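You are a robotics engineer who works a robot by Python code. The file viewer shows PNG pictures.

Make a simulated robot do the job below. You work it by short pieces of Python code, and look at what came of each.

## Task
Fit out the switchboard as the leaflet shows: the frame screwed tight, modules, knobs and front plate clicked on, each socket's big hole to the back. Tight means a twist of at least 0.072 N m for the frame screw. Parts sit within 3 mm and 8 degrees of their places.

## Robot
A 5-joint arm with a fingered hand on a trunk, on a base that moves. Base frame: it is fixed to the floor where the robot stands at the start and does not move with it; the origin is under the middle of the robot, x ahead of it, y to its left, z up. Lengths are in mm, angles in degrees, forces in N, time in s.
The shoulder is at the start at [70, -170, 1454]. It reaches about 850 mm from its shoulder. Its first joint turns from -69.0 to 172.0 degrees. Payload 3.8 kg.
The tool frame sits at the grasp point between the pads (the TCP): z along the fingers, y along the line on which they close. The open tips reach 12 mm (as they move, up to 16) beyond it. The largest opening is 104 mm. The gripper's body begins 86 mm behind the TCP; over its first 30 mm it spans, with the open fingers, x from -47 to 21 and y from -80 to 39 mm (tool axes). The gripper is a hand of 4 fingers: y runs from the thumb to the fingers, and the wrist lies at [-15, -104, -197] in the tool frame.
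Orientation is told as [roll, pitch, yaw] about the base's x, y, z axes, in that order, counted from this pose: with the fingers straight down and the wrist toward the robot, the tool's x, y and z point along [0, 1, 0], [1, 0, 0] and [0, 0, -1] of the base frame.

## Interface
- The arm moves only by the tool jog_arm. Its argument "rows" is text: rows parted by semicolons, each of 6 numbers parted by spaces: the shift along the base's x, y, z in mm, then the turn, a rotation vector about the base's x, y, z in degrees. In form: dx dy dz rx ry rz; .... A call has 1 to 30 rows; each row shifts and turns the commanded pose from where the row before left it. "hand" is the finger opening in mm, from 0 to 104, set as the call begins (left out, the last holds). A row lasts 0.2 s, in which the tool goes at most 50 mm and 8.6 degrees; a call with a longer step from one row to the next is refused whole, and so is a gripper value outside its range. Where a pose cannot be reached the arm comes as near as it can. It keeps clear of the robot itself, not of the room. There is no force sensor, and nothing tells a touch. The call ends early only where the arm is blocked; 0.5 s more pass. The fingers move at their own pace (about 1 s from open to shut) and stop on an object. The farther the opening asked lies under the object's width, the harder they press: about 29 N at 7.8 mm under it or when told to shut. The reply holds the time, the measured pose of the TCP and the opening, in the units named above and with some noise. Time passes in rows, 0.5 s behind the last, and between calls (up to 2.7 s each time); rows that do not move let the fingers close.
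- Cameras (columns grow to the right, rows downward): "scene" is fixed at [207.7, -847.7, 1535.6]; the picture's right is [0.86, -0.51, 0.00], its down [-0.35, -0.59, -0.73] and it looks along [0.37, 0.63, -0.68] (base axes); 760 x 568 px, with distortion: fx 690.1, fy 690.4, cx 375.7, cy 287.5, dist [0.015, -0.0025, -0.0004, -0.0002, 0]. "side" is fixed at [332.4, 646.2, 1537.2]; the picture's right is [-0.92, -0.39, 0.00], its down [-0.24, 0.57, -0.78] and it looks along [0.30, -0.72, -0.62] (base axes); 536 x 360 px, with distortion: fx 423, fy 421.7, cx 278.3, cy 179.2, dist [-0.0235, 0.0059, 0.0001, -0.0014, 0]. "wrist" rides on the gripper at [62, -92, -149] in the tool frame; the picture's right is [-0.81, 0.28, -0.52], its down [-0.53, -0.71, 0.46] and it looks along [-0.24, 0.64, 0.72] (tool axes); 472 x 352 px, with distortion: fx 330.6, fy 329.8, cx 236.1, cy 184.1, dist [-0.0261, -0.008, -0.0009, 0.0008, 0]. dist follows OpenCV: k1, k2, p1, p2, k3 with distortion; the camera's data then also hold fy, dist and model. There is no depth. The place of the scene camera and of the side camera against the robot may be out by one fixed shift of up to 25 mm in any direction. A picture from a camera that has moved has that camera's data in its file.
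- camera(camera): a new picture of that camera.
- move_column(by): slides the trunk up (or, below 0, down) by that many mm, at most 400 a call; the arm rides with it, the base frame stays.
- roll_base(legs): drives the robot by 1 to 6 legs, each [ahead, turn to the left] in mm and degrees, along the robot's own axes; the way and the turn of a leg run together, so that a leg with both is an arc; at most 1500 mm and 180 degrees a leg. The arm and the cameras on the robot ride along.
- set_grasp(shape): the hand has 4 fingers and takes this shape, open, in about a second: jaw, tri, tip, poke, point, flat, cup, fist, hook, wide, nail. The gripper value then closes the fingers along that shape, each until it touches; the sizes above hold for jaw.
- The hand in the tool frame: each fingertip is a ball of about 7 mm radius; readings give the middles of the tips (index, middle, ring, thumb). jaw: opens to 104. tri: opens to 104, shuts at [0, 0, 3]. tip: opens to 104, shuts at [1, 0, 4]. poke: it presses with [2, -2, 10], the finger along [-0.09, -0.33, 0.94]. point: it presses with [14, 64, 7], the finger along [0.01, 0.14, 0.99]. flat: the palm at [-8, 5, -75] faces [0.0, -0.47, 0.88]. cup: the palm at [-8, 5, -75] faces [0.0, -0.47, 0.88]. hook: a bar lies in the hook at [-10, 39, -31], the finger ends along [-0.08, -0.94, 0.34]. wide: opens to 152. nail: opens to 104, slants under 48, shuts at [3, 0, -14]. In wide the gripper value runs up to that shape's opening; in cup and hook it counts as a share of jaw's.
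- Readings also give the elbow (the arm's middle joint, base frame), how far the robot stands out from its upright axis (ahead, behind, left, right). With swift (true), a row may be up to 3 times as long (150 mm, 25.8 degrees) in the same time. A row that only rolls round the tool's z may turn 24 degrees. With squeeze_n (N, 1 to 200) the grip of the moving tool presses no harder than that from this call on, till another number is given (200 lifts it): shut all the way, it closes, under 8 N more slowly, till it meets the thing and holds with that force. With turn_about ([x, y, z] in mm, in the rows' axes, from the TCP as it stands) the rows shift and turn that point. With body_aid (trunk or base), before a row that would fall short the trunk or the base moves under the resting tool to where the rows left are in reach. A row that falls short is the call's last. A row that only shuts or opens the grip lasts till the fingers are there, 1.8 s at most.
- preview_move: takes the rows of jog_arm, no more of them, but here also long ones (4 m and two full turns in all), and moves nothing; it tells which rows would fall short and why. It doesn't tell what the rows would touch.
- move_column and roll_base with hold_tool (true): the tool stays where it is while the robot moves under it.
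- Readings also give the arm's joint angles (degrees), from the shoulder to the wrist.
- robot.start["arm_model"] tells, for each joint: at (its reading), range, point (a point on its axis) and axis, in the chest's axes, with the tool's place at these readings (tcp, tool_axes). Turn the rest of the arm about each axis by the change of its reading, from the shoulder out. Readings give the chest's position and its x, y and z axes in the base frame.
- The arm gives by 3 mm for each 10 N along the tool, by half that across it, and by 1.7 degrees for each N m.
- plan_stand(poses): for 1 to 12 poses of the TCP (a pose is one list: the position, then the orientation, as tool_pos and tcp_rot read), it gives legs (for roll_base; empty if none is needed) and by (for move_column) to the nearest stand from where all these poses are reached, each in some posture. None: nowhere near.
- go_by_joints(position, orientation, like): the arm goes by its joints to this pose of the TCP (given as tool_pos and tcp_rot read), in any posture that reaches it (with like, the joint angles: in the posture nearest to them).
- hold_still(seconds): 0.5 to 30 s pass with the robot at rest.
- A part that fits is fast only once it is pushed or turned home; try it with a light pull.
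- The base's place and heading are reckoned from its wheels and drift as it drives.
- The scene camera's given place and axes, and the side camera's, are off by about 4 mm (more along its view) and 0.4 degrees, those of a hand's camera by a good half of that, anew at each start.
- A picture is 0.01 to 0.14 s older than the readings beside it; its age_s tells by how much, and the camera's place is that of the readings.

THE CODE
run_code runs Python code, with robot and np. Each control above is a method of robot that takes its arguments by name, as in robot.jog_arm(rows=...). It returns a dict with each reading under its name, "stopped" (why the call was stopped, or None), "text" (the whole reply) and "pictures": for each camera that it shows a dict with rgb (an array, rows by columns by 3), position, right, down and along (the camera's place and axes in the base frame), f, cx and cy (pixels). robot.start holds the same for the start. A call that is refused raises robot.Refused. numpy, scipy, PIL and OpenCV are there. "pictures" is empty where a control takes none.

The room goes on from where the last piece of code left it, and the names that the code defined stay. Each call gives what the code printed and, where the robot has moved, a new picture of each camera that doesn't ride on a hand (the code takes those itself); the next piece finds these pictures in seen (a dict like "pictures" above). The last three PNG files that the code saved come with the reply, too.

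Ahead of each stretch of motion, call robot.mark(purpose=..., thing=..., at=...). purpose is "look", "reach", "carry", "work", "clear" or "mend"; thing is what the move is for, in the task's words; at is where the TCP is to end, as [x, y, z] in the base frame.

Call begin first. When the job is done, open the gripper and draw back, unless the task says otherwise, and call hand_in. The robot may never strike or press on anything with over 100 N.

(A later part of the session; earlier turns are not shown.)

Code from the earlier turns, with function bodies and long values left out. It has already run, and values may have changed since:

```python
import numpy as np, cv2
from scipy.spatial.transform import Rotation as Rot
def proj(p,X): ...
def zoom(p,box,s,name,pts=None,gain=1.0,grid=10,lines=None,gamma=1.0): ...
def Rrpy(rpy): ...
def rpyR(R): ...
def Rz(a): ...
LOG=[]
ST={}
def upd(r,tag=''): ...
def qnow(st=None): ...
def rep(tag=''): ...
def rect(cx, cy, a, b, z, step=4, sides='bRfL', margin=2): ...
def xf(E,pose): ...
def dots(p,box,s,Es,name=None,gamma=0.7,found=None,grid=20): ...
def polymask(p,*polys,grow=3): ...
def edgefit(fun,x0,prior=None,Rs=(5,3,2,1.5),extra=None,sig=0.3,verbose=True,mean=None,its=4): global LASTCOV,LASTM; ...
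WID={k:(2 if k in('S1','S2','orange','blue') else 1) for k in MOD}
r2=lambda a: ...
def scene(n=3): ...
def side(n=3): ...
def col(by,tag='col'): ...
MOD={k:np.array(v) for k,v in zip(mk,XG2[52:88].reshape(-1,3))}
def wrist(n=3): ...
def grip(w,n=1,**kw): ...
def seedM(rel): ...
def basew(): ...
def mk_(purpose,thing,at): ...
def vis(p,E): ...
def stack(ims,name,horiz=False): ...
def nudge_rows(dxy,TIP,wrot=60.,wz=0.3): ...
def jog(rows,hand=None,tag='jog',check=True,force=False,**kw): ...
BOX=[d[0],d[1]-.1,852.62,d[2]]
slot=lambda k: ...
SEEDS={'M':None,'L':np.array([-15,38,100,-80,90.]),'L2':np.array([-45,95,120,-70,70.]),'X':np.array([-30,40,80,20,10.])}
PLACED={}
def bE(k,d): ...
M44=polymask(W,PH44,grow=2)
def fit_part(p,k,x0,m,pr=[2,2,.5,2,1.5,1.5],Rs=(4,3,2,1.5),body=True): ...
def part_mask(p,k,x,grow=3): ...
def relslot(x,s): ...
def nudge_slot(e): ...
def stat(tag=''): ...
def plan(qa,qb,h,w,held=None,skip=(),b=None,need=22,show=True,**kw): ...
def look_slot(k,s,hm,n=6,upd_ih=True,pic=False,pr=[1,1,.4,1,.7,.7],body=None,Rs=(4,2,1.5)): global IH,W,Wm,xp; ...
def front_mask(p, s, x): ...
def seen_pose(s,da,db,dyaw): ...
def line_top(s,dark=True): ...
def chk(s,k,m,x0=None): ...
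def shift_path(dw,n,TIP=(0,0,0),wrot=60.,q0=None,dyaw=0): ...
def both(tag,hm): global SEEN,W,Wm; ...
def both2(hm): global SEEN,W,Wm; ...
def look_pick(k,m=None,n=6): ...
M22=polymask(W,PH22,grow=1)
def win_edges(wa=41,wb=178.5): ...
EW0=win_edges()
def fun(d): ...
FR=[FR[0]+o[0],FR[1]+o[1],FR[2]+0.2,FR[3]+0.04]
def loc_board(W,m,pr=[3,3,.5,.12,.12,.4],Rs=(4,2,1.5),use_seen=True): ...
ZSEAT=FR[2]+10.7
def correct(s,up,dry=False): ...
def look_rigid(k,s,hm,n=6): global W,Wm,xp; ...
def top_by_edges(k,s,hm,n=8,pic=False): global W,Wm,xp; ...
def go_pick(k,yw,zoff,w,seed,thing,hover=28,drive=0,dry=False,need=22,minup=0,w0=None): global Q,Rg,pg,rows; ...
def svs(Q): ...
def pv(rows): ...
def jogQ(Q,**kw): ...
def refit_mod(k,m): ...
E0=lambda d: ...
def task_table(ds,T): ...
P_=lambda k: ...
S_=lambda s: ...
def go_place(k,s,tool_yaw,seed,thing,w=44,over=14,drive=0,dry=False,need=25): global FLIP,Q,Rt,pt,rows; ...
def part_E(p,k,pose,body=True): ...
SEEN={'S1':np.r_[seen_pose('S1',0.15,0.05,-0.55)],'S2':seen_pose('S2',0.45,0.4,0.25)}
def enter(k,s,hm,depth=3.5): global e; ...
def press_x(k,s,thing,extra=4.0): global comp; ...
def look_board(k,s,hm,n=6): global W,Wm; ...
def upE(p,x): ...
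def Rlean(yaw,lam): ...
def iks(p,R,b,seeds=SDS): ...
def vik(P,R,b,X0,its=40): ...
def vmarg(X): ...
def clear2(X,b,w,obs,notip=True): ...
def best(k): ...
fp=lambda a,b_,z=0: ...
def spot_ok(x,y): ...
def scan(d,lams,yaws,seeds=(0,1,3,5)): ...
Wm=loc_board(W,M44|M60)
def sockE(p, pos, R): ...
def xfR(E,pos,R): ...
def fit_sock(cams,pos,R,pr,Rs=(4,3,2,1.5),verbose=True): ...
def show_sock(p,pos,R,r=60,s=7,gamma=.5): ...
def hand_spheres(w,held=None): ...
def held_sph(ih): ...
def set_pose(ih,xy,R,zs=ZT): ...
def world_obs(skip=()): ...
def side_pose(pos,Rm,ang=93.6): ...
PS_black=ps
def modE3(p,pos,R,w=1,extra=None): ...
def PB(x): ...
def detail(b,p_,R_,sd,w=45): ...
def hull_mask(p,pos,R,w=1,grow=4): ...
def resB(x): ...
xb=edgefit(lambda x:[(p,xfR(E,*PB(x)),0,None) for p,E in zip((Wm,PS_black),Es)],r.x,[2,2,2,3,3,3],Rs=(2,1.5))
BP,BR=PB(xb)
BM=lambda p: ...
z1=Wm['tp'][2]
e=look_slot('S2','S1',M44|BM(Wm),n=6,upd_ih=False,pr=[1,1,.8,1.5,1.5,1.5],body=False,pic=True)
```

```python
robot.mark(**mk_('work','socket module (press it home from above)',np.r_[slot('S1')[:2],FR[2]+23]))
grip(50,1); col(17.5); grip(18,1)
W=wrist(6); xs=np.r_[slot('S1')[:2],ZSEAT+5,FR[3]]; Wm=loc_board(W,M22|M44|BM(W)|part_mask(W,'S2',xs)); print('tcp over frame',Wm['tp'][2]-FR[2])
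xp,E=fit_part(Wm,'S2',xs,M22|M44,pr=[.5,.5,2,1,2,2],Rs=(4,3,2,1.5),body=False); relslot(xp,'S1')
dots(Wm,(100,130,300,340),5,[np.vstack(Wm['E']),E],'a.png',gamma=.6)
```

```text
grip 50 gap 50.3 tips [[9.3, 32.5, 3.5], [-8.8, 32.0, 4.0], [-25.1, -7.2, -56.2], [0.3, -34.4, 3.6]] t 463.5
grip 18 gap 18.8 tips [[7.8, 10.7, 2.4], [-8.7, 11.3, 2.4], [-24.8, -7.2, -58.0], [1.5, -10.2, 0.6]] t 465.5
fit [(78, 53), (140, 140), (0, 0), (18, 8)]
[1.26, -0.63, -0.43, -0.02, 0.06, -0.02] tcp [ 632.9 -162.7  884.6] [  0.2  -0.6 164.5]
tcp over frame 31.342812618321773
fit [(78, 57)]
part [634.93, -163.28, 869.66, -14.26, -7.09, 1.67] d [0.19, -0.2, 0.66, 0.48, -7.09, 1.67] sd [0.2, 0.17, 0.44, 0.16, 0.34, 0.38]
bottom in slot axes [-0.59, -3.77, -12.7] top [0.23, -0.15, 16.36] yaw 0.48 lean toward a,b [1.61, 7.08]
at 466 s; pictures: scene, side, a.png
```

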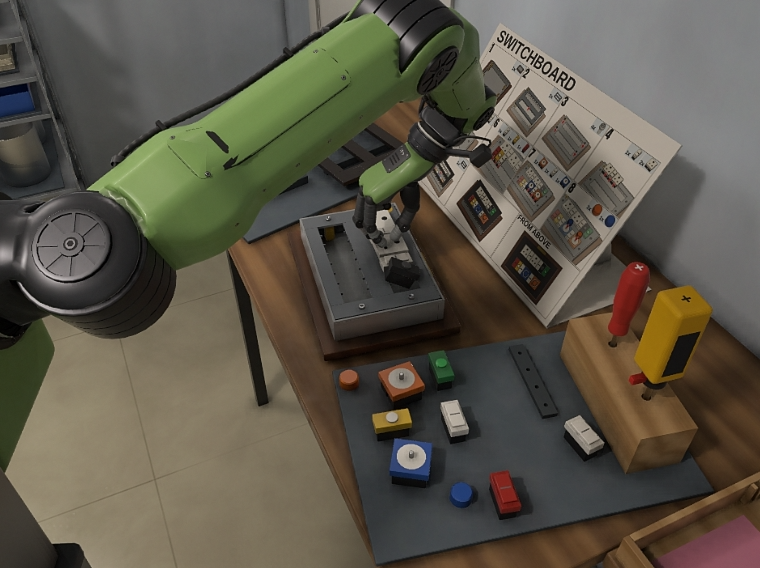

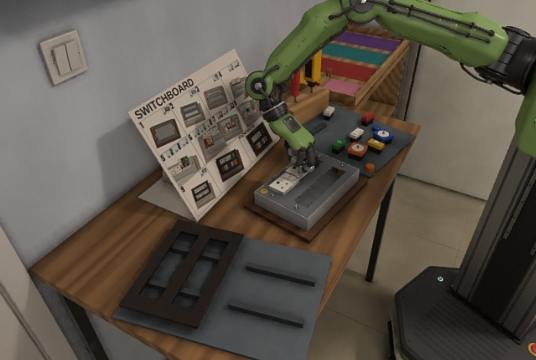

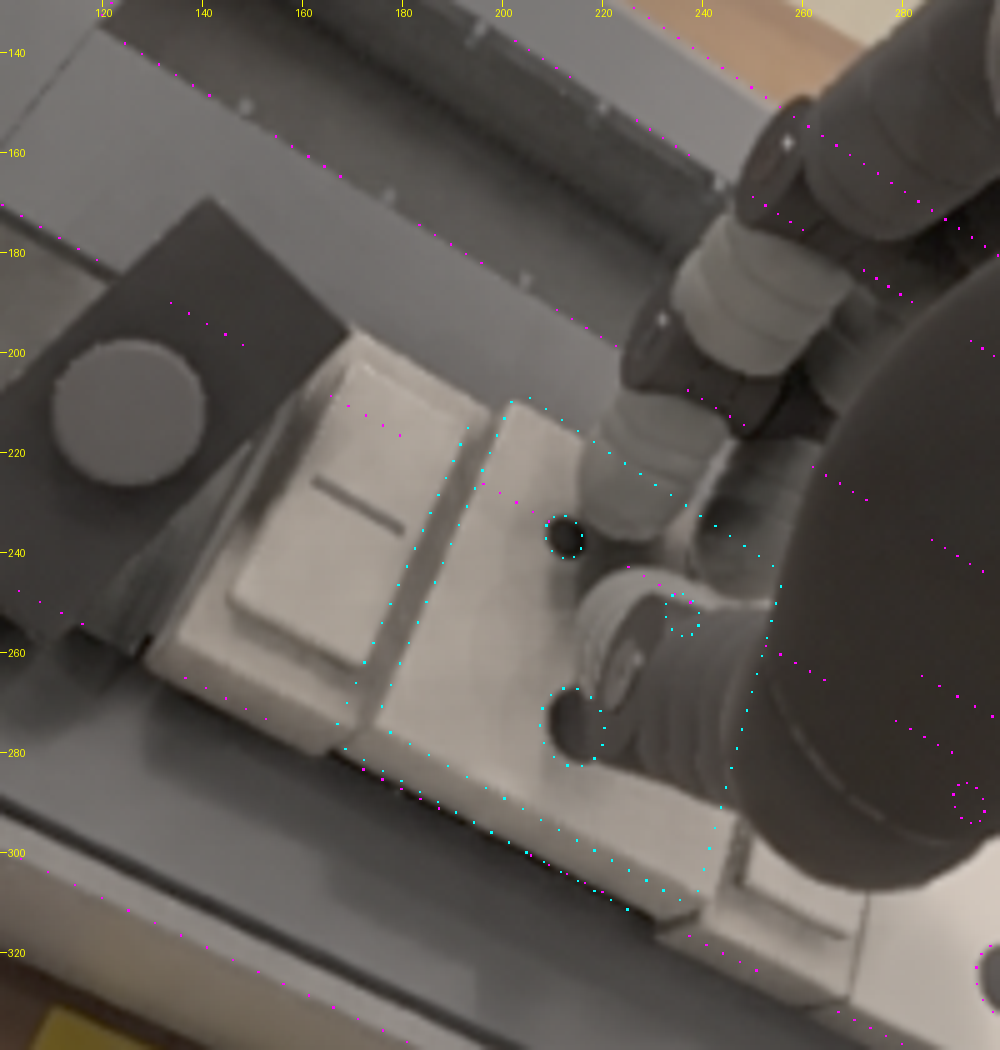

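```python
r=robot.camera(camera='wrist'); print(r['text'][:700])
W=wrist(6); ps=scene(6); pd=side(6)
stack([zoom(W,(160,170,290,320),6,None,gamma=.6),zoom(ps,(360,200,420,270),12,None,gamma=.6)],'a.png',True)
```

```text
taken
at 466 s; pictures: a.png
```

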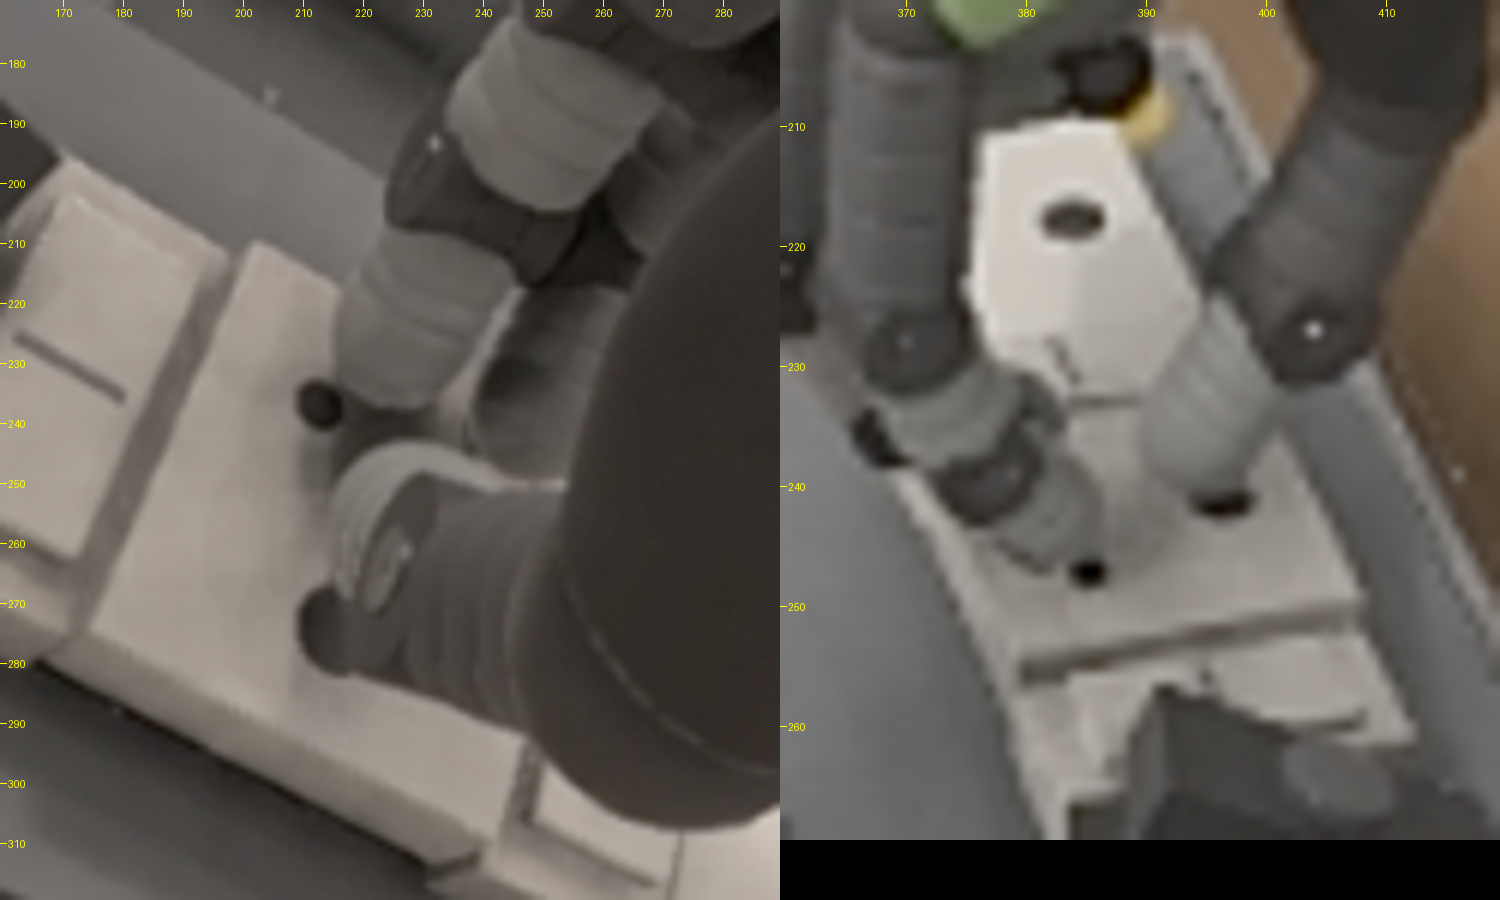

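```python
z1=Wm['tp'][2]; dd=(z1-FR[2])-16.3; col(-dd); stat('press')
W=wrist(6); xs=np.r_[slot('S1')[:2],ZSEAT+1,FR[3]]; MP=M22|M44|polymask(W,[(212,205),(262,205),(262,300),(212,290)]); Wm=loc_board(W,MP|BM(W)|part_mask(W,'S2',xs)); print('tcp over frame',Wm['tp'][2]-FR[2],'compression',dd-(z1-Wm['tp'][2]))
stack([zoom(W,(130,160,290,320),6,None,gamma=.6),zoom(scene(6),(360,200,420,270),12,None,gamma=.6)],'a.png',True)
```

```text
press t 466.3 z 877.2 rot [0.1, -0.2, 164.8] gap 18.9 tips [8.9, 15.9, 3.7] [-9.0, 16.8, 3.6] [-0.1, -15.9, 2.5] trunk 342.0
fit [(78, 59), (141, 141), (0, 0), (20, 11)]
[0.36, -0.14, 0.75, 0.1, 0.11, 0.05] tcp [ 632.8 -162.2  876.9] [  0.1  -0.3 164.5]
tcp over frame 23.59599999816146 compression 7.295999998161459
at 466 s; pictures: scene, side, a.png
```

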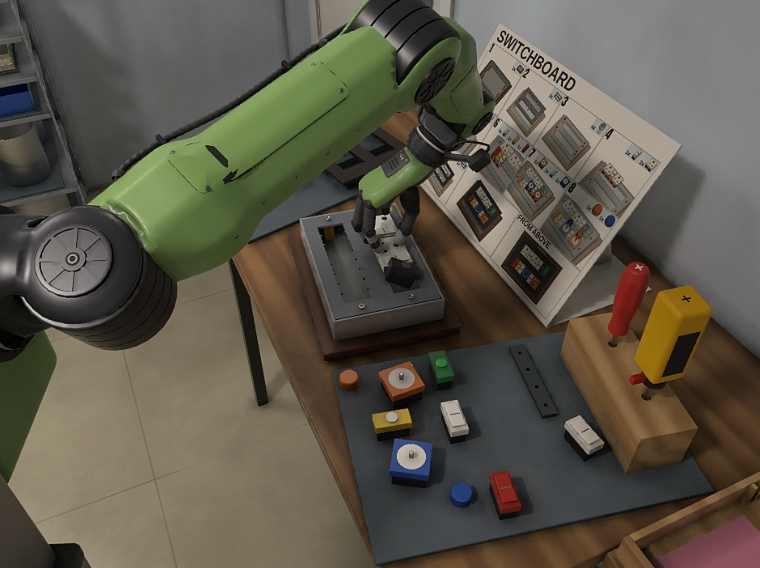

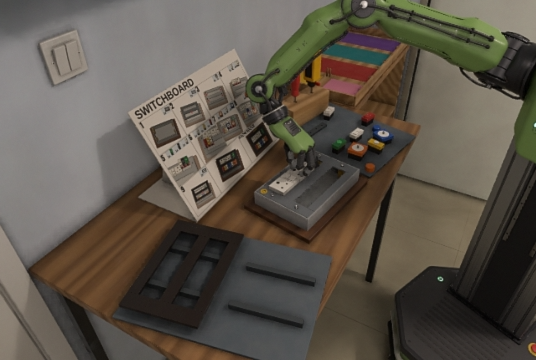

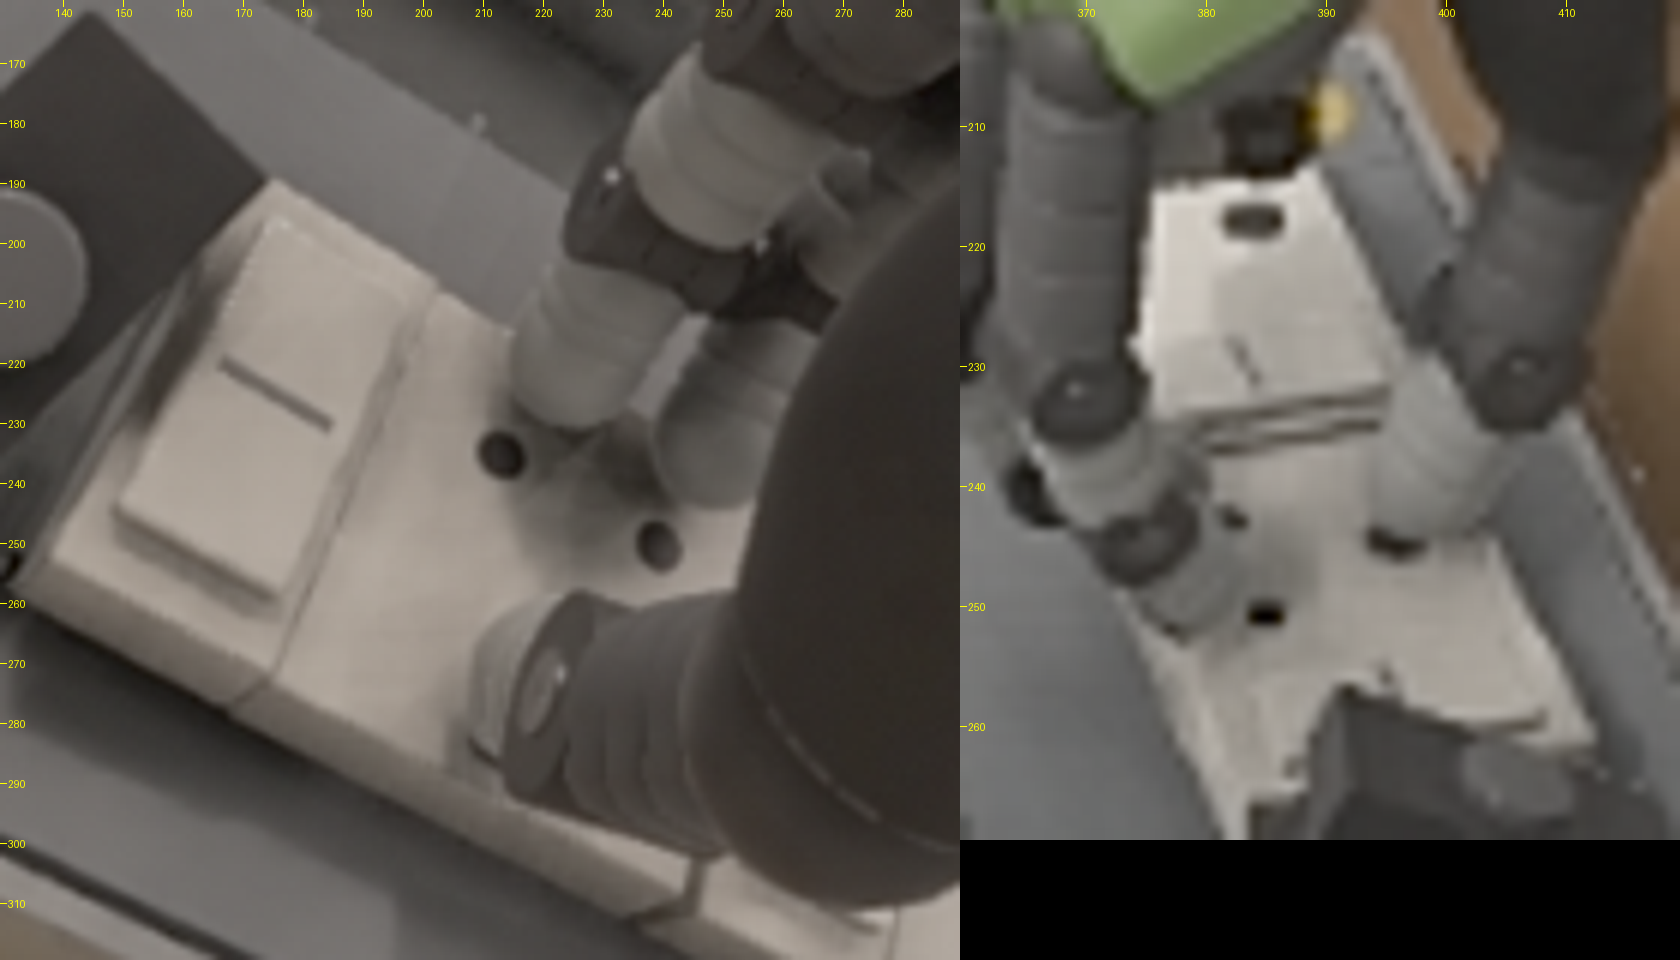

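```python
col(16.5); stat()
W=wrist(8); xs=np.r_[slot('S1')[:2],ZSEAT,FR[3]]; Wm=loc_board(W,M22|M44|BM(W)|part_mask(W,'S2',xs)); print('tcp over frame',Wm['tp'][2]-FR[2])
for s,k in (('S1','S2'),('Wb','W4'),('Wa','W2')):
    xs=np.r_[slot(s)[:2],ZSEAT,FR[3]]; E=np.vstack([rect(0,0,45,22.5*WID[k]-.64,0,2,'b'),rect(0,0,45,22.5*WID[k]-.64,-10.2,2,'b')]); 
    for nm_,EE in (('top',E[:len(E)//2]),('low',E[len(E)//2:])):
        x=edgefit(lambda x:[(Wm,xf(EE,xs+[0,0,x[0],0]),0,M22)],[0.],[3],Rs=(2.5,1.5),verbose=False); print(s,nm_,r2(x),int(LASTM[0][2].sum()))
stack([zoom(Wm,(120,180,320,350),6,None,gamma=.6),zoom(scene(8),(355,200,420,275),12,None,gamma=.6)],'a.png',True)
```

```text
t 467.2 z 885.0 rot [0.1, -0.9, 164.8] gap 18.6 tips [8.9, 15.9, 3.7] [-9.0, 16.8, 3.6] [-0.1, -15.9, 2.5] trunk 325.0
fit [(78, 59), (140, 140), (0, 0), (18, 12)]
[0.65, -0.91, 0.24, 0.02, 0.06, -0.06] tcp [ 633.2 -163.4  885.4] [  0.2  -0.9 164.5]
tcp over frame 32.08219975919667
S1 top [1.02] 21
S1 low [0.31] 21
Wb top [2.24] 9
Wb low [1.64] 9
Wa top [-0.68] 9
Wa low [-0.52] 9
at 467 s; pictures: scene, side, a.png
```

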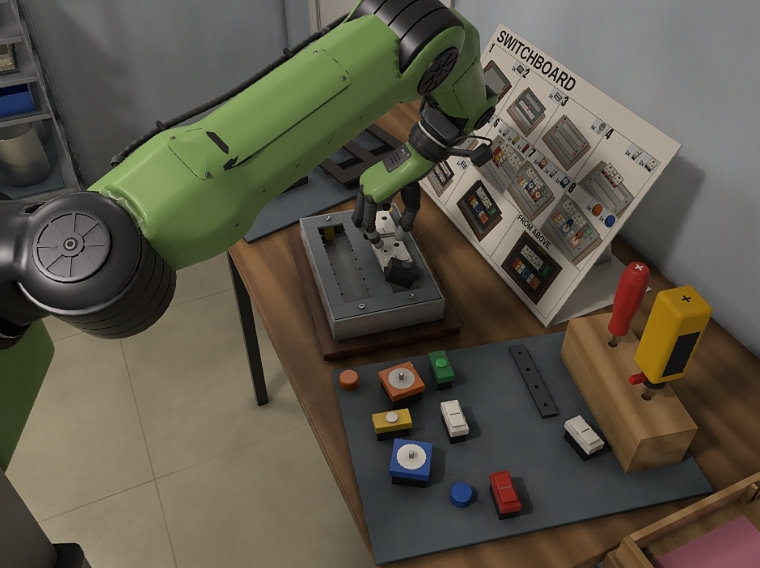

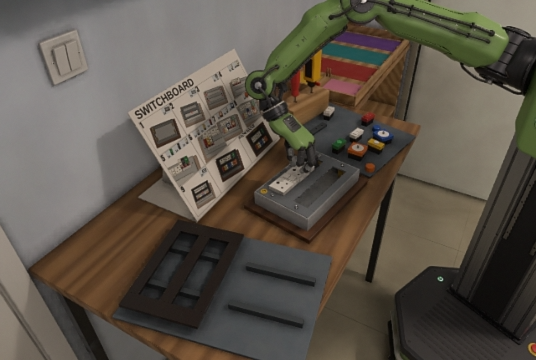

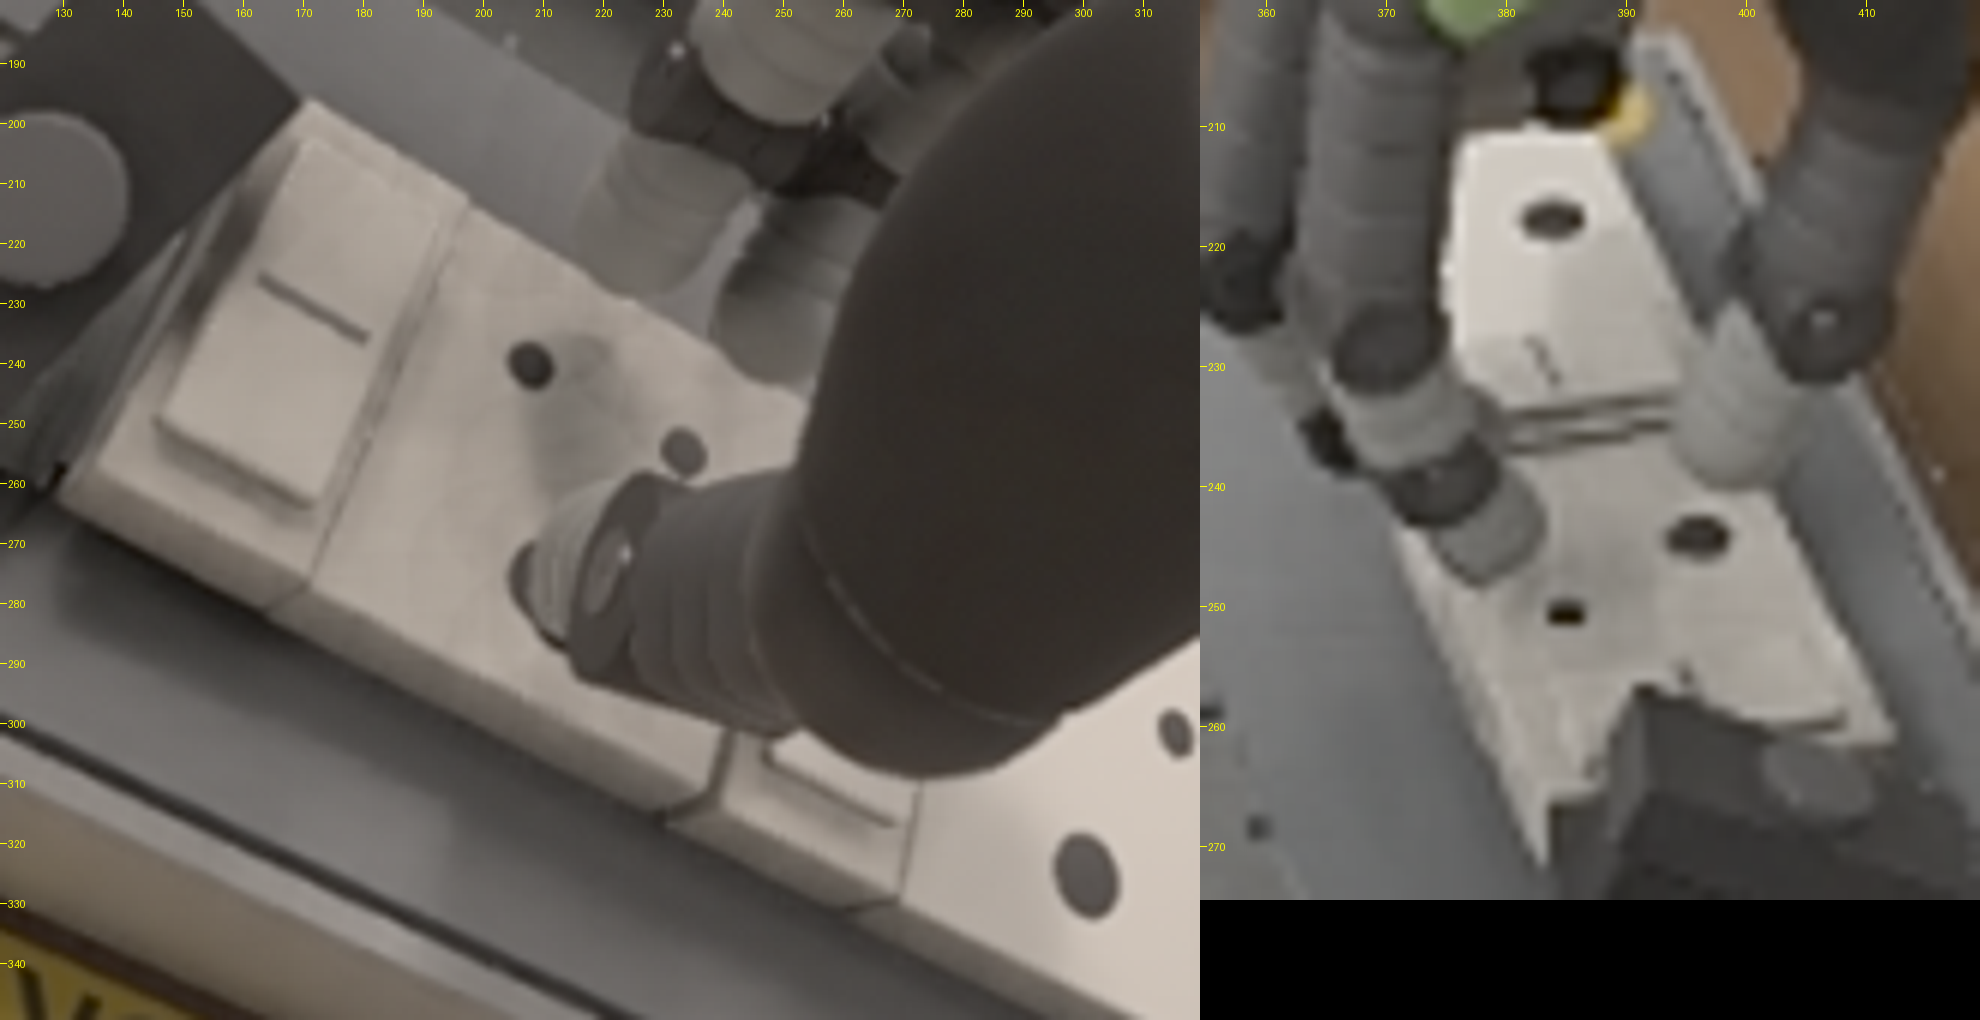

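```python
robot.mark(**mk_('work','socket module (light pull)',np.r_[slot('S1')[:2],FR[2]+18]))
grip(50,1); col(-(Wm['tp'][2]-FR[2]-13.3)); stat(); grip(0,1,squeeze_n=2); W=wrist(3); z0=W['tp'][2]
col(4.5); stat('pull')
W=wrist(8); xs=np.r_[slot('S1')[:2],ZSEAT,FR[3]]; Wm=loc_board(W,M44|BM(W)|part_mask(W,'S2',xs)); print('tcp over frame',Wm['tp'][2]-FR[2],'rose',W['tp'][2]-z0)
xp,E=fit_part(Wm,'S2',xs,M44|front_mask(Wm,'S1',xs),pr=[.5,.5,2,1,.5,.5],Rs=(4,3,2,1.5),body=False); relslot(xp,'S1')
stack([zoom(Wm,(120,170,320,340),6,None,gamma=.6)],'a.png',True)
```

```text
grip 50 gap 49.2 tips [[10.0, 32.4, 4.3], [-9.0, 32.2, 4.0], [-24.4, -6.8, -54.5], [-0.4, -33.0, 2.9]] t 468.2
 t 469.2 z 867.5 rot [0.0, -0.4, 164.9] gap 49.2 tips [10.0, 32.4, 4.3] [-9.0, 32.2, 4.0] [-0.4, -33.0, 2.9] trunk 344.0
grip 0 gap 41.2 tips [[9.3, 27.0, 4.6], [-8.7, 26.2, 4.1], [-25.6, -6.6, -58.4], [0.1, -30.1, 3.0]] t 470.3
pull t 470.9 z 870.9 rot [0.2, -0.8, 164.7] gap 39.9 tips [8.9, 24.8, 4.5] [-8.5, 26.1, 2.8] [0.1, -30.1, 3.0] trunk 340.0
fit [(77, 55), (139, 139), (0, 0), (23, 15)]
[1.03, -0.64, 0.81, 0.09, 0.1, -0.0] tcp [ 633.4 -163.4  871. ] [  0.2  -0.9 164.4]
tcp over frame 17.721241575749332 rose 3.2885275538531005
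fit [(53, 46)]
part [634.98, -163.37, 865.07, -14.76, 0.47, -0.41] d [0.24, -0.28, 1.07, -0.02, 0.47, -0.41] sd [0.19, 0.22, 0.4, 0.24, 0.38, 0.29]
bottom in slot axes [0.52, 0.03, -17.53] top [0.31, -0.21, 11.77] yaw -0.02 lean toward a,b [-0.41, -0.47]
at 471 s; pictures: scene, side, a.png
```

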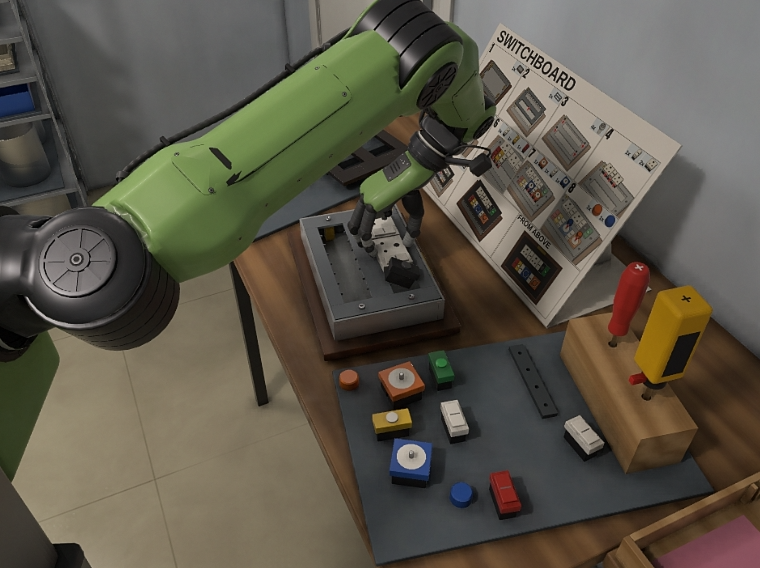

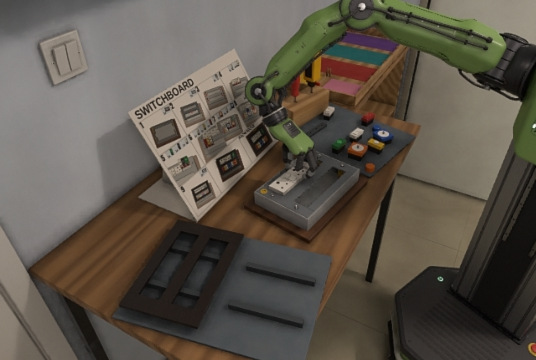

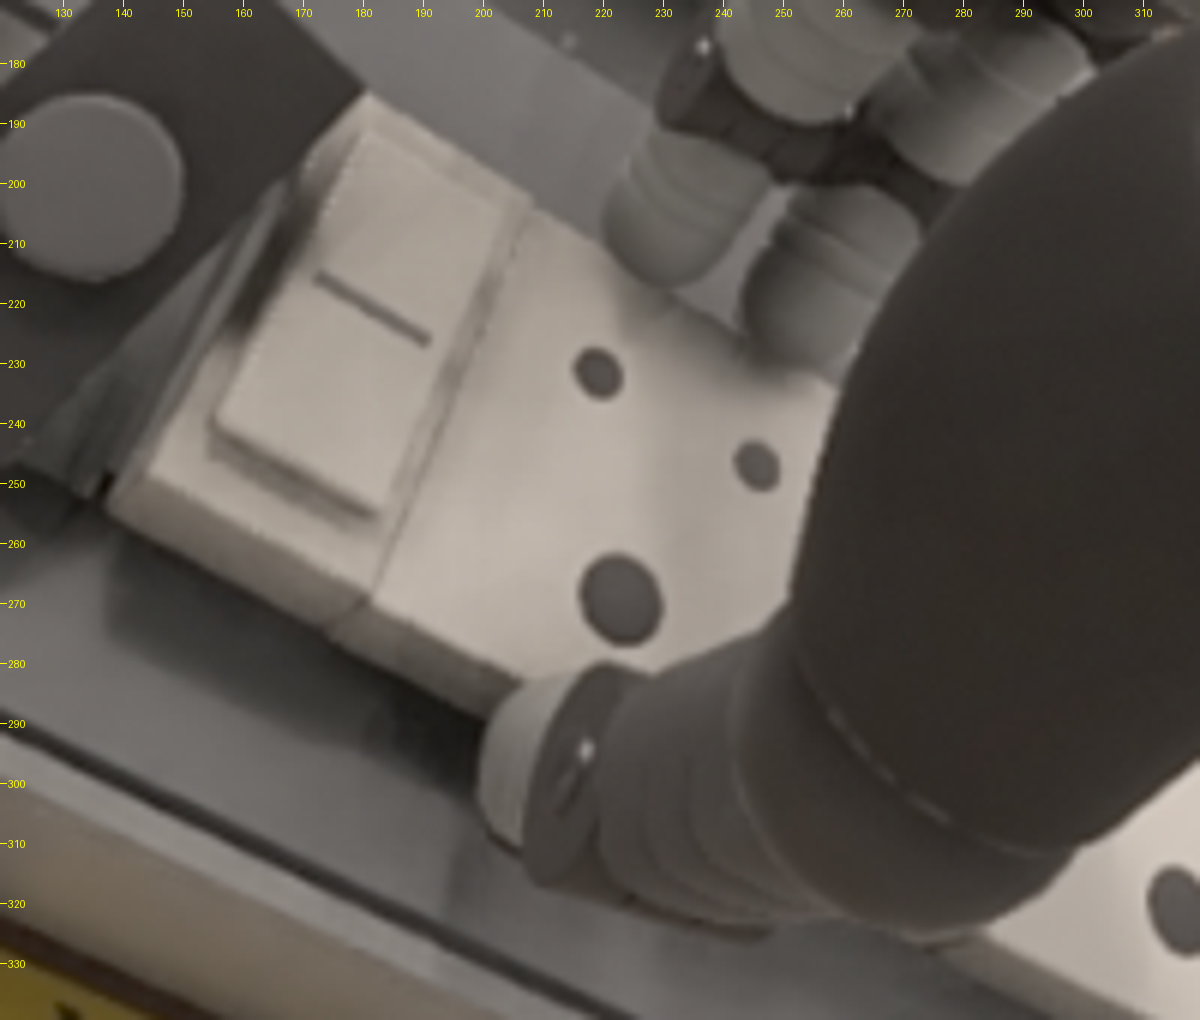

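```python
PLACED['S1']='S2'; SEEN['S1']=seen_pose('S1',0.3,-0.2,0); PLACED.pop('black',None); SEEN.pop('black',None)
def black_pinch(BP,BR):
    R=np.c_[-BR[:,0],BR[:,1],-BR[:,2]]; pin=BP+BR@[-16.3,0,-3.2]; return pin-R@[0.8,-0.5,3.6],R,pin
pb,Rb_,pin=black_pinch(BP,BR); print(np.linalg.det(Rb_),rpyR(Rb_),r2((pin-FR[:3])@Rz(FR[3])))
obs=world_obs(); b=basew()
xb_=detail(b,pb,Rb_,[-50,90,85,40,100],30)
pD=fp(0,-103,29.3); 
xd=detail(b,pD+Rz(FR[3])@[-16,0,.4],Rrpy([0,0,FR[3]+90]),[-50,90,85,10,90],30)
xr=detail(b,pD+[0,0,1],Rrpy([0,0,FR[3]]),SEEDS['L'],52)
xs_=detail(b,fp(36,-56.25,20),Rrpy([0,0,FR[3]]),SEEDS['L'],45)
xs_=detail(b,fp(36,-78.75,20),Rrpy([0,0,FR[3]]),SEEDS['L'],45)
xs_=detail(b,np.r_[MOD['green'][:2],837],Rrpy([0,0,MOD['green'][2]]),seedM(10),45)
print([ (t,s['finger_gap'],s['fingertips']) for t,s in LOG if s.get('shape')=='tip'][:3])
```

```text
1.0000000000000002 [26.5  4.  62.5] [26.96, -55.73, 24.47]
[  51. -352.   61.] [ -51.   97.   91.   21.  113. 1275.] 0.0 m15 ['upper 235 driver', 'fore 114 reddriver', 'wrist 72 blackloose', 'cam 153 blackloose'] [[0.03, 0.07, -0.19, 0.19, 0.07, -0.52], [0.06, 0.14, 0.08, -0.07, 0.15, -0.71]]
[  51. -352.   61.] [ -54.   87.  111.  -13.   75. 1337.] 0.0 m12 ['upper 260 driver', 'fore 173 orange-shaft', 'wrist 108 blackloose', 'cam 167 orange-shaft'] [[0.01, 0.09, -0.18, 0.18, 0.09, -0.06], [0.03, 0.21, 0.11, -0.11, 0.21, -0.8]]
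[  51. -352.   61.] [ -17.   39.  119.  -97.   90. 1336.] 0.0 m18 ['upper 171 blue-shaft', 'fore 171 box', 'wrist 103 blackloose', 'cam 154 box'] [[0.05, -0.01, -0.32, 0.28, -0.04, 1.08], [0.23, -0.06, 0.11, -0.28, -0.15, -1.19]]
[  51. -352.   61.] [  -6.   37.  108.  -95.   83. 1327.] 0.0 m20 ['upper 142 blue-shaft', 'fore 147 blackloose', 'wrist 75 blackloose', 'cam 137 blackloose'] [[0.07, -0.01, -0.31, 0.26, -0.04, 0.95], [0.22, -0.03, 0.12, -0.3, -0.13, -1.47]]
[  51. -352.   61.] [ -11.   38.  107.  -90.   86. 1350.] 0.0 m25 ['upper 171 blue-shaft', 'fore 148 blackloose', 'wrist 76 blackloose', 'cam 133 blackloose'] [[0.09, -0.02, -0.32, 0.25, -0.06, 0.91], [0.19, -0.04, 0.11, -0.26, -0.12, -1.21]]
[  51. -352.   61.] [ -56.   70.   90.    7.   60. 1366.] 0.0 m10 ['upper 279 driver', 'fore 109 driver', 'wrist 82 W1', 'cam 114 blue-shaft'] [[0.02, 0.12, -0.13, 0.13, 0.12, -0.36], [0.01, 0.11, 0.15, -0.16, 0.11, -0.46]]
[('', 96.0, [[0.7, 57.1, 2.8], [-9.5, -2.9, -46.7], [-25.0, -7.0, -54.5], [0.0, -58.2, 1.9]]), ('fine', 55.6, [[-0.7, 36.6, 3.4], [-9.5, -3.1, -46.9], [-25.0, -7.0, -54.5], [0.9, -32.1, 2.6]]), ('col', 22.4, [[1.7, 10.3, 1.8], [-9.5, -4.2, -47.5], [-24.9, -6.7, -56.5], [1.0, -12.6, 0.8]])]
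at 471 s; pictures: none, as the robot has not moved
```

```python
h=ST['chest position'][2]; UP=xb_[5]+34-h; print(UP)
Q,rows,viol=plan(qnow(),xb_[:5],h+UP,40,need=22,show=4); assert viol<4
robot.mark(**mk_('clear','socket module',Wm['tp']+[0,0,UP]))
grip(50,1,squeeze_n=8); col(UP)
robot.mark(**mk_('mend','black module that was knocked loose (pick it up)',pb))
upd(robot.set_grasp(shape='tip'),'shape')
jogQ(Q,hand=31); rep()
W=wrist(8)
E=np.vstack([vis(W,xf(EW0,FR)),vis(W,xf(rect(0,0,160,240,0,3),BOX)),xfR(modE3(W,BP,BR),BP,BR)])
zoom(W,(0,0,472,352),4,'a.png',pts=proj(W,E[:,:3]),gamma=.55,grid=20)
```

```text
163.0286474660229
plan cost 3.3 viol 0.0 rows 17 maxstep 10 mm 7.7 deg 5.3 joint
   0 [ 633. -162. 1035.] tilt 1 [-59. 132.  69.  74.  40.] 145 tip blackloose
   1 [ 633. -165. 1029.] tilt 1 [-58. 130.  70.  72.  42.] 139 tip blackloose
   2 [ 633. -168. 1023.] tilt 1 [-57. 129.  72.  68.  46.] 133 tip blackloose
   4 [ 633. -174. 1006.] tilt 2 [-56. 125.  76.  61.  54.] 116 tip blackloose
   8 [ 630. -188.  970.] tilt 7 [-53. 115.  83.  44.  74.] 78 tip blackloose
   12 [ 623. -203.  939.] tilt 16 [-52. 106.  88.  30.  95.] 47 tip blackloose
   16 [ 616. -213.  918.] tilt 25 [-52.  98.  91.  22. 111.] 23 tip blackloose
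   17 [ 614. -215.  915.] tilt 27 [-51.  97.  91.  21. 113.] 18 tip blackloose
grip 50 gap 49.7 tips [[8.8, 32.4, 4.3], [-7.6, 32.0, 4.3], [-24.6, -7.1, -55.7], [-0.8, -34.1, 3.3]] t 472.1
 t 479.3 tcp [612.5, -214.4, 914.9] [26.4, 4.0, 62.7] gap 32.6 q [-51.7  97.   91.1  20.4 113.2] h 1310.1 base [  51.7 -354.4   61.6] model err [-0.3  0.9  0.8] [0.19, -0.01, 0.05]
at 479 s; pictures: scene, side, a.png
```

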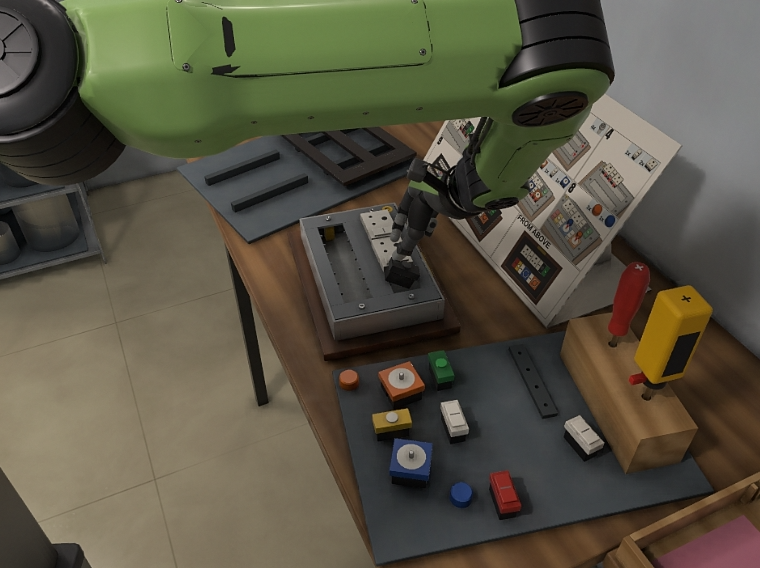

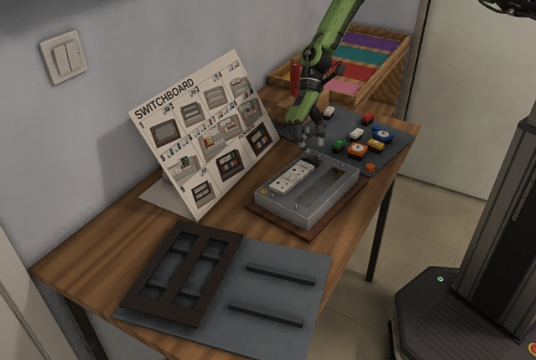

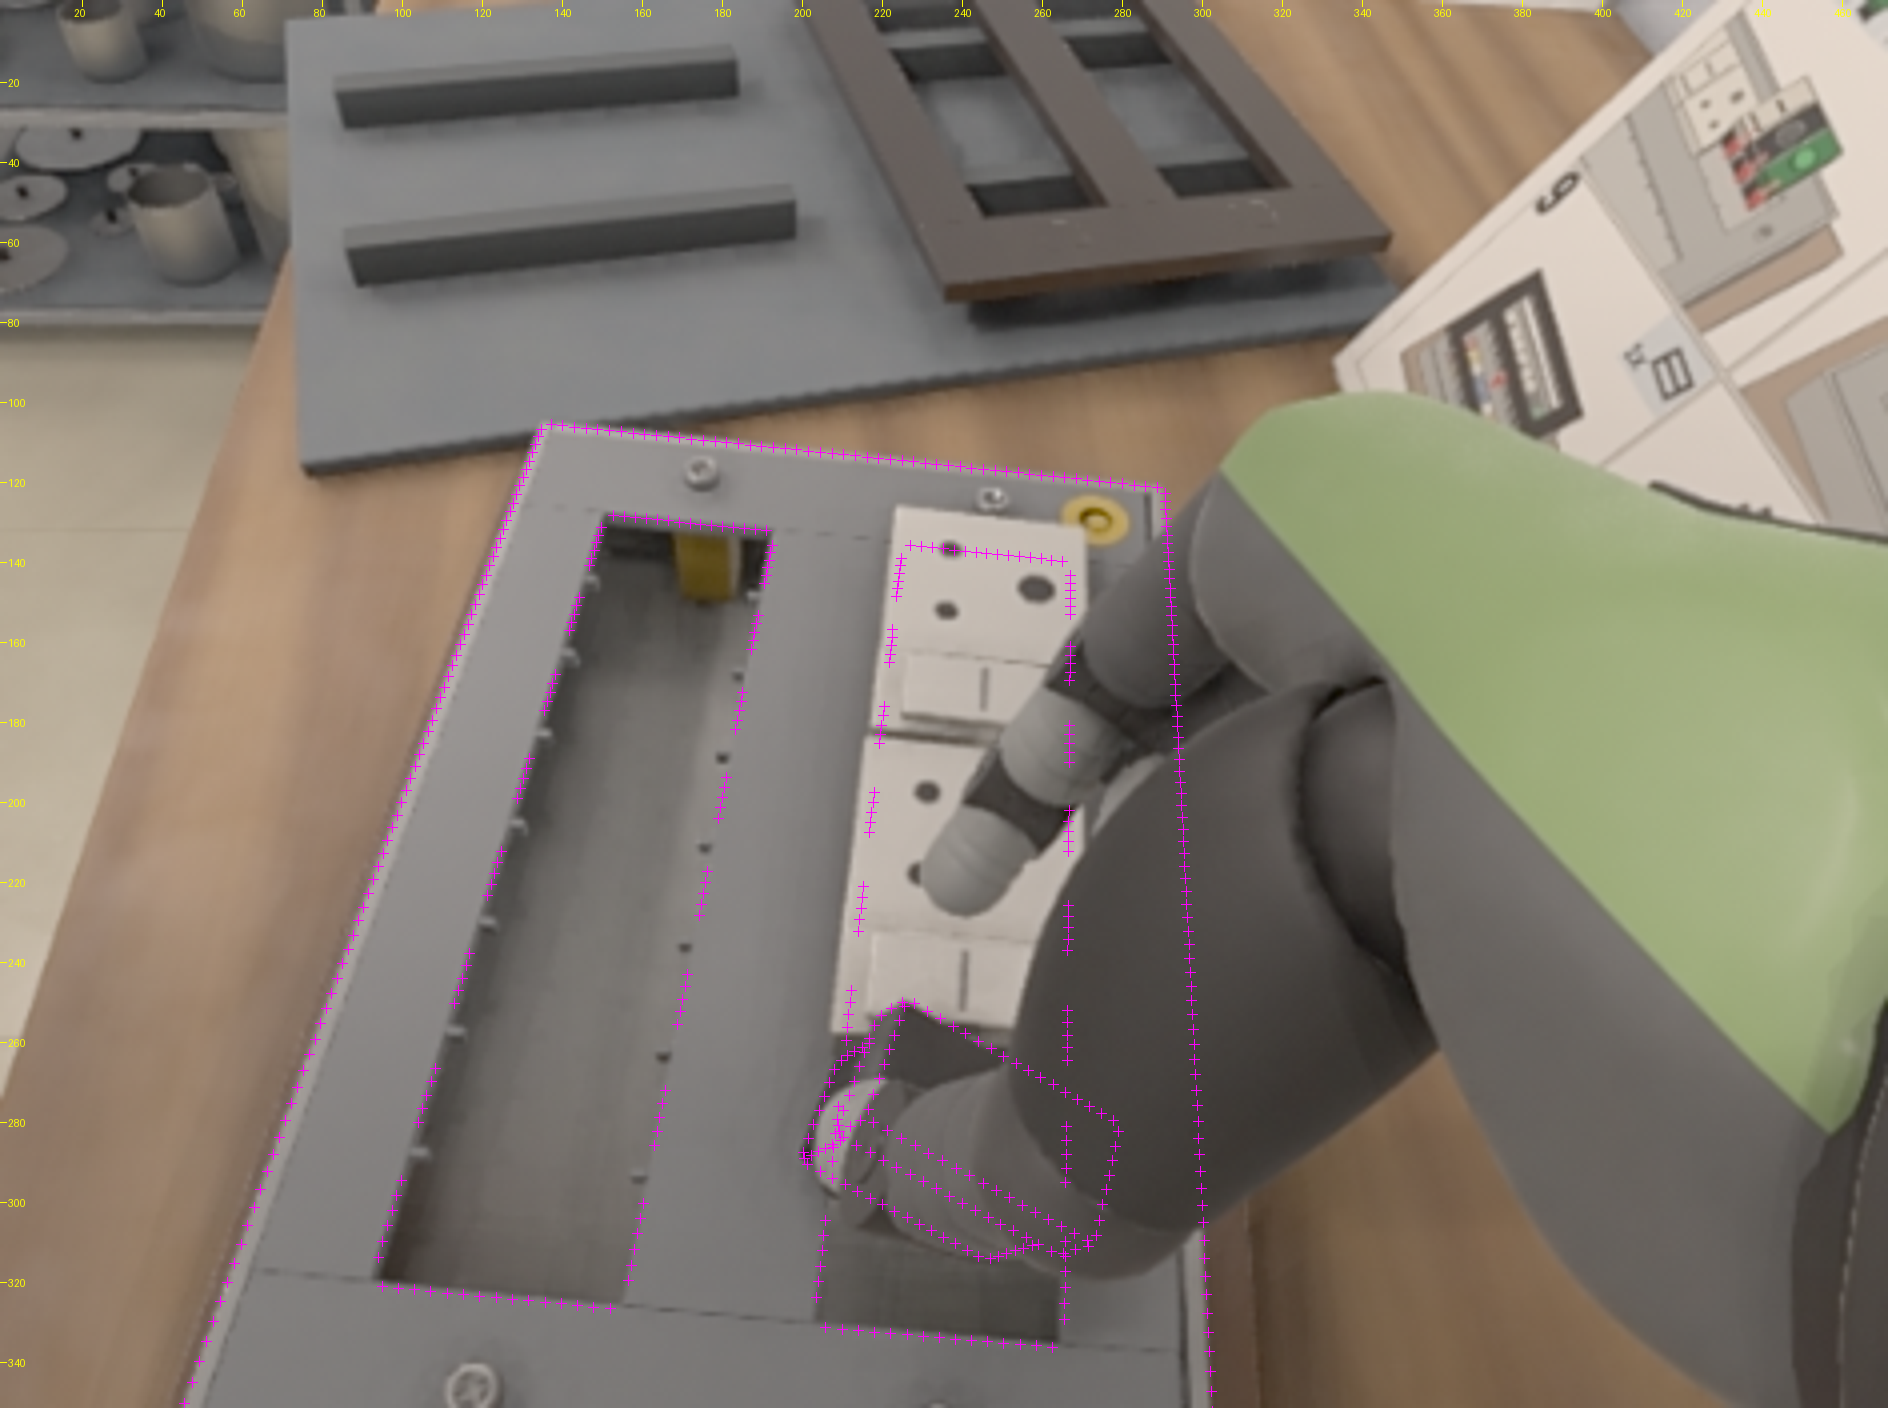

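```python
HAND=[(472,135),(410,120),(350,96),(320,99),(303,118),(285,130),(268,160),(258,172),(250,185),(238,203),(227,216),(232,228),(243,231),(257,218),(268,208),(256,235),(250,266),(218,268),(206,274),(201,286),(206,302),(228,312),(265,321),(298,306),(358,264),(372,295),(410,352),(472,352)]
MT30=polymask(W,HAND,grow=3)
Wm=loc_board(W,MT30|BM(W)); WPL1=Wm
EB=modE3(Wm,BP,BR); Es=[EB,modE3(PS_black,BP,BR)]
xb2=edgefit(lambda x:[(Wm,xfR(Es[0],*PB(x)),0,MT30),(PS_black,xfR(Es[1],*PB(x)),0,None)],xb,[.7,.7,.7,1,1,1],Rs=(2,1.5)); print(r2(xb2)); BP,BR=PB(xb2)
pb,Rb_,pin=black_pinch(BP,BR); print('need',r2(Rz(-FR[3])@(pb-Wm['tp'])),r2(Rot.from_matrix(Rb_@Wm['tR'].T).as_rotvec()*57.3),ST['fingertips'])
stack([zoom(Wm,(180,220,290,330),8,None,pts=proj(Wm,xfR(EB,BP,BR)[:,:3]),gamma=.5)],'a.png')
```

```text
fit [(126, 124), (136, 136), (10, 8), (40, 34), (9, 3)]
[0.1, -0.71, 0.26, -0.07, -0.02, -0.06] tcp [ 613.6 -216.9  915. ] [26.4  4.1 62.4]
fit [(22, 12), (121, 98)]
[42.36, -59.74, 20.32, -1.38, 26.5, -13.72]
need [-0.09, 1.8, -34.24] [-0.36, -0.07, -0.03] [[-0.3, 21.4, 4.0], [-9.1, -3.5, -48.4], [-24.6, -7.1, -55.7], [-0.2, -23.6, 3.6]]
at 479 s; pictures: a.png
```

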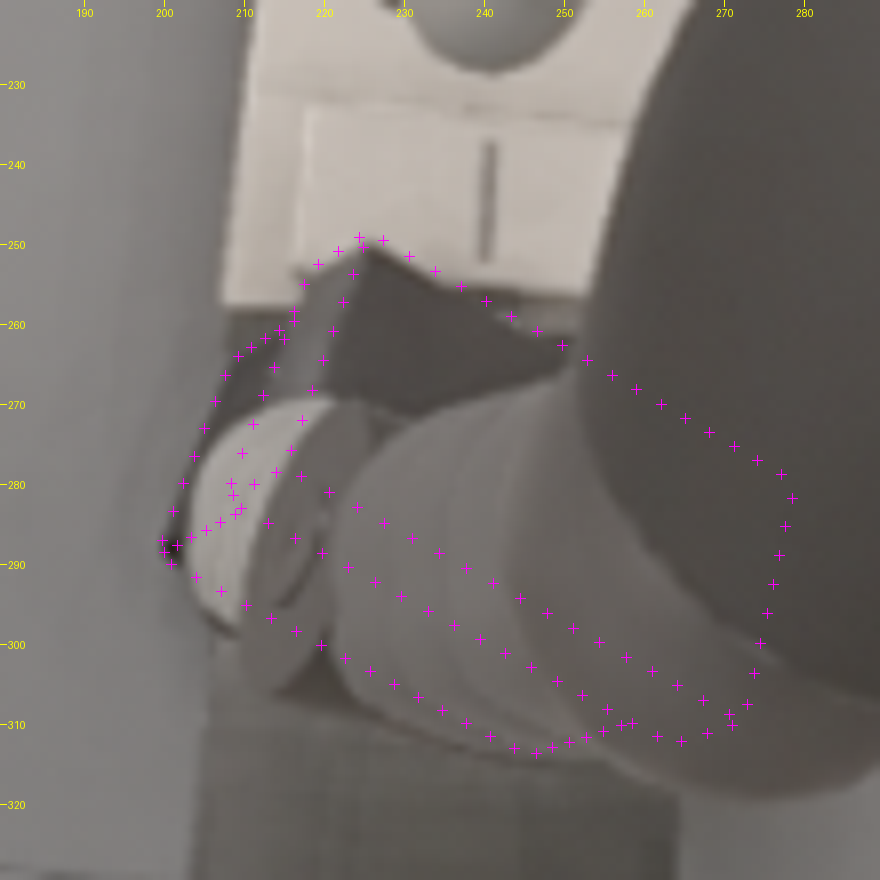

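```python
pb=pin-Rb_@[-0.2,-1.1,3.8]; d=pb-Wm['tp']; print(r2(Rz(-FR[3])@d))
rows_,dq,dt=nudge_rows(d[:2],[0,0,3.8]); jog(rows_); col(d[2]-dt[2]+0.3); stat()
W=wrist(8); Wm=loc_board(W,MT30|BM(W)); c=Wm['tp']+Wm['tR']@[-0.2,-1.1,3.8]; print('pinch in module',r2(BR.T@(c-BP)),'over frame',c[2]-FR[2])
EB=modE3(Wm,BP,BR); stack([zoom(Wm,(170,190,290,320),7,None,pts=proj(Wm,xfR(EB,BP,BR)[:,:3]),gamma=.5),zoom(scene(6),(370,225,440,295),13,None,gamma=.5)],'a.png',True)
```

```text
[-0.73, 2.61, -33.67]
 t 481.1 z 882.2 rot [26.4, 3.7, 62.7] gap 32.6 tips [0.3, 21.4, 3.9] [-9.1, -3.5, -48.4] [-0.2, -23.6, 3.6] trunk 212.0
fit [(124, 122), (146, 146), (16, 7), (44, 35), (16, 6)]
[-0.64, -1.65, 0.57, -0.07, -0.02, -0.06] tcp [ 614.2 -214.3  882.6] [26.4  3.9 62.5]
pinch in module [-16.34, 0.1, -1.84] over frame 25.840965582903436
at 481 s; pictures: scene, side, a.png
```

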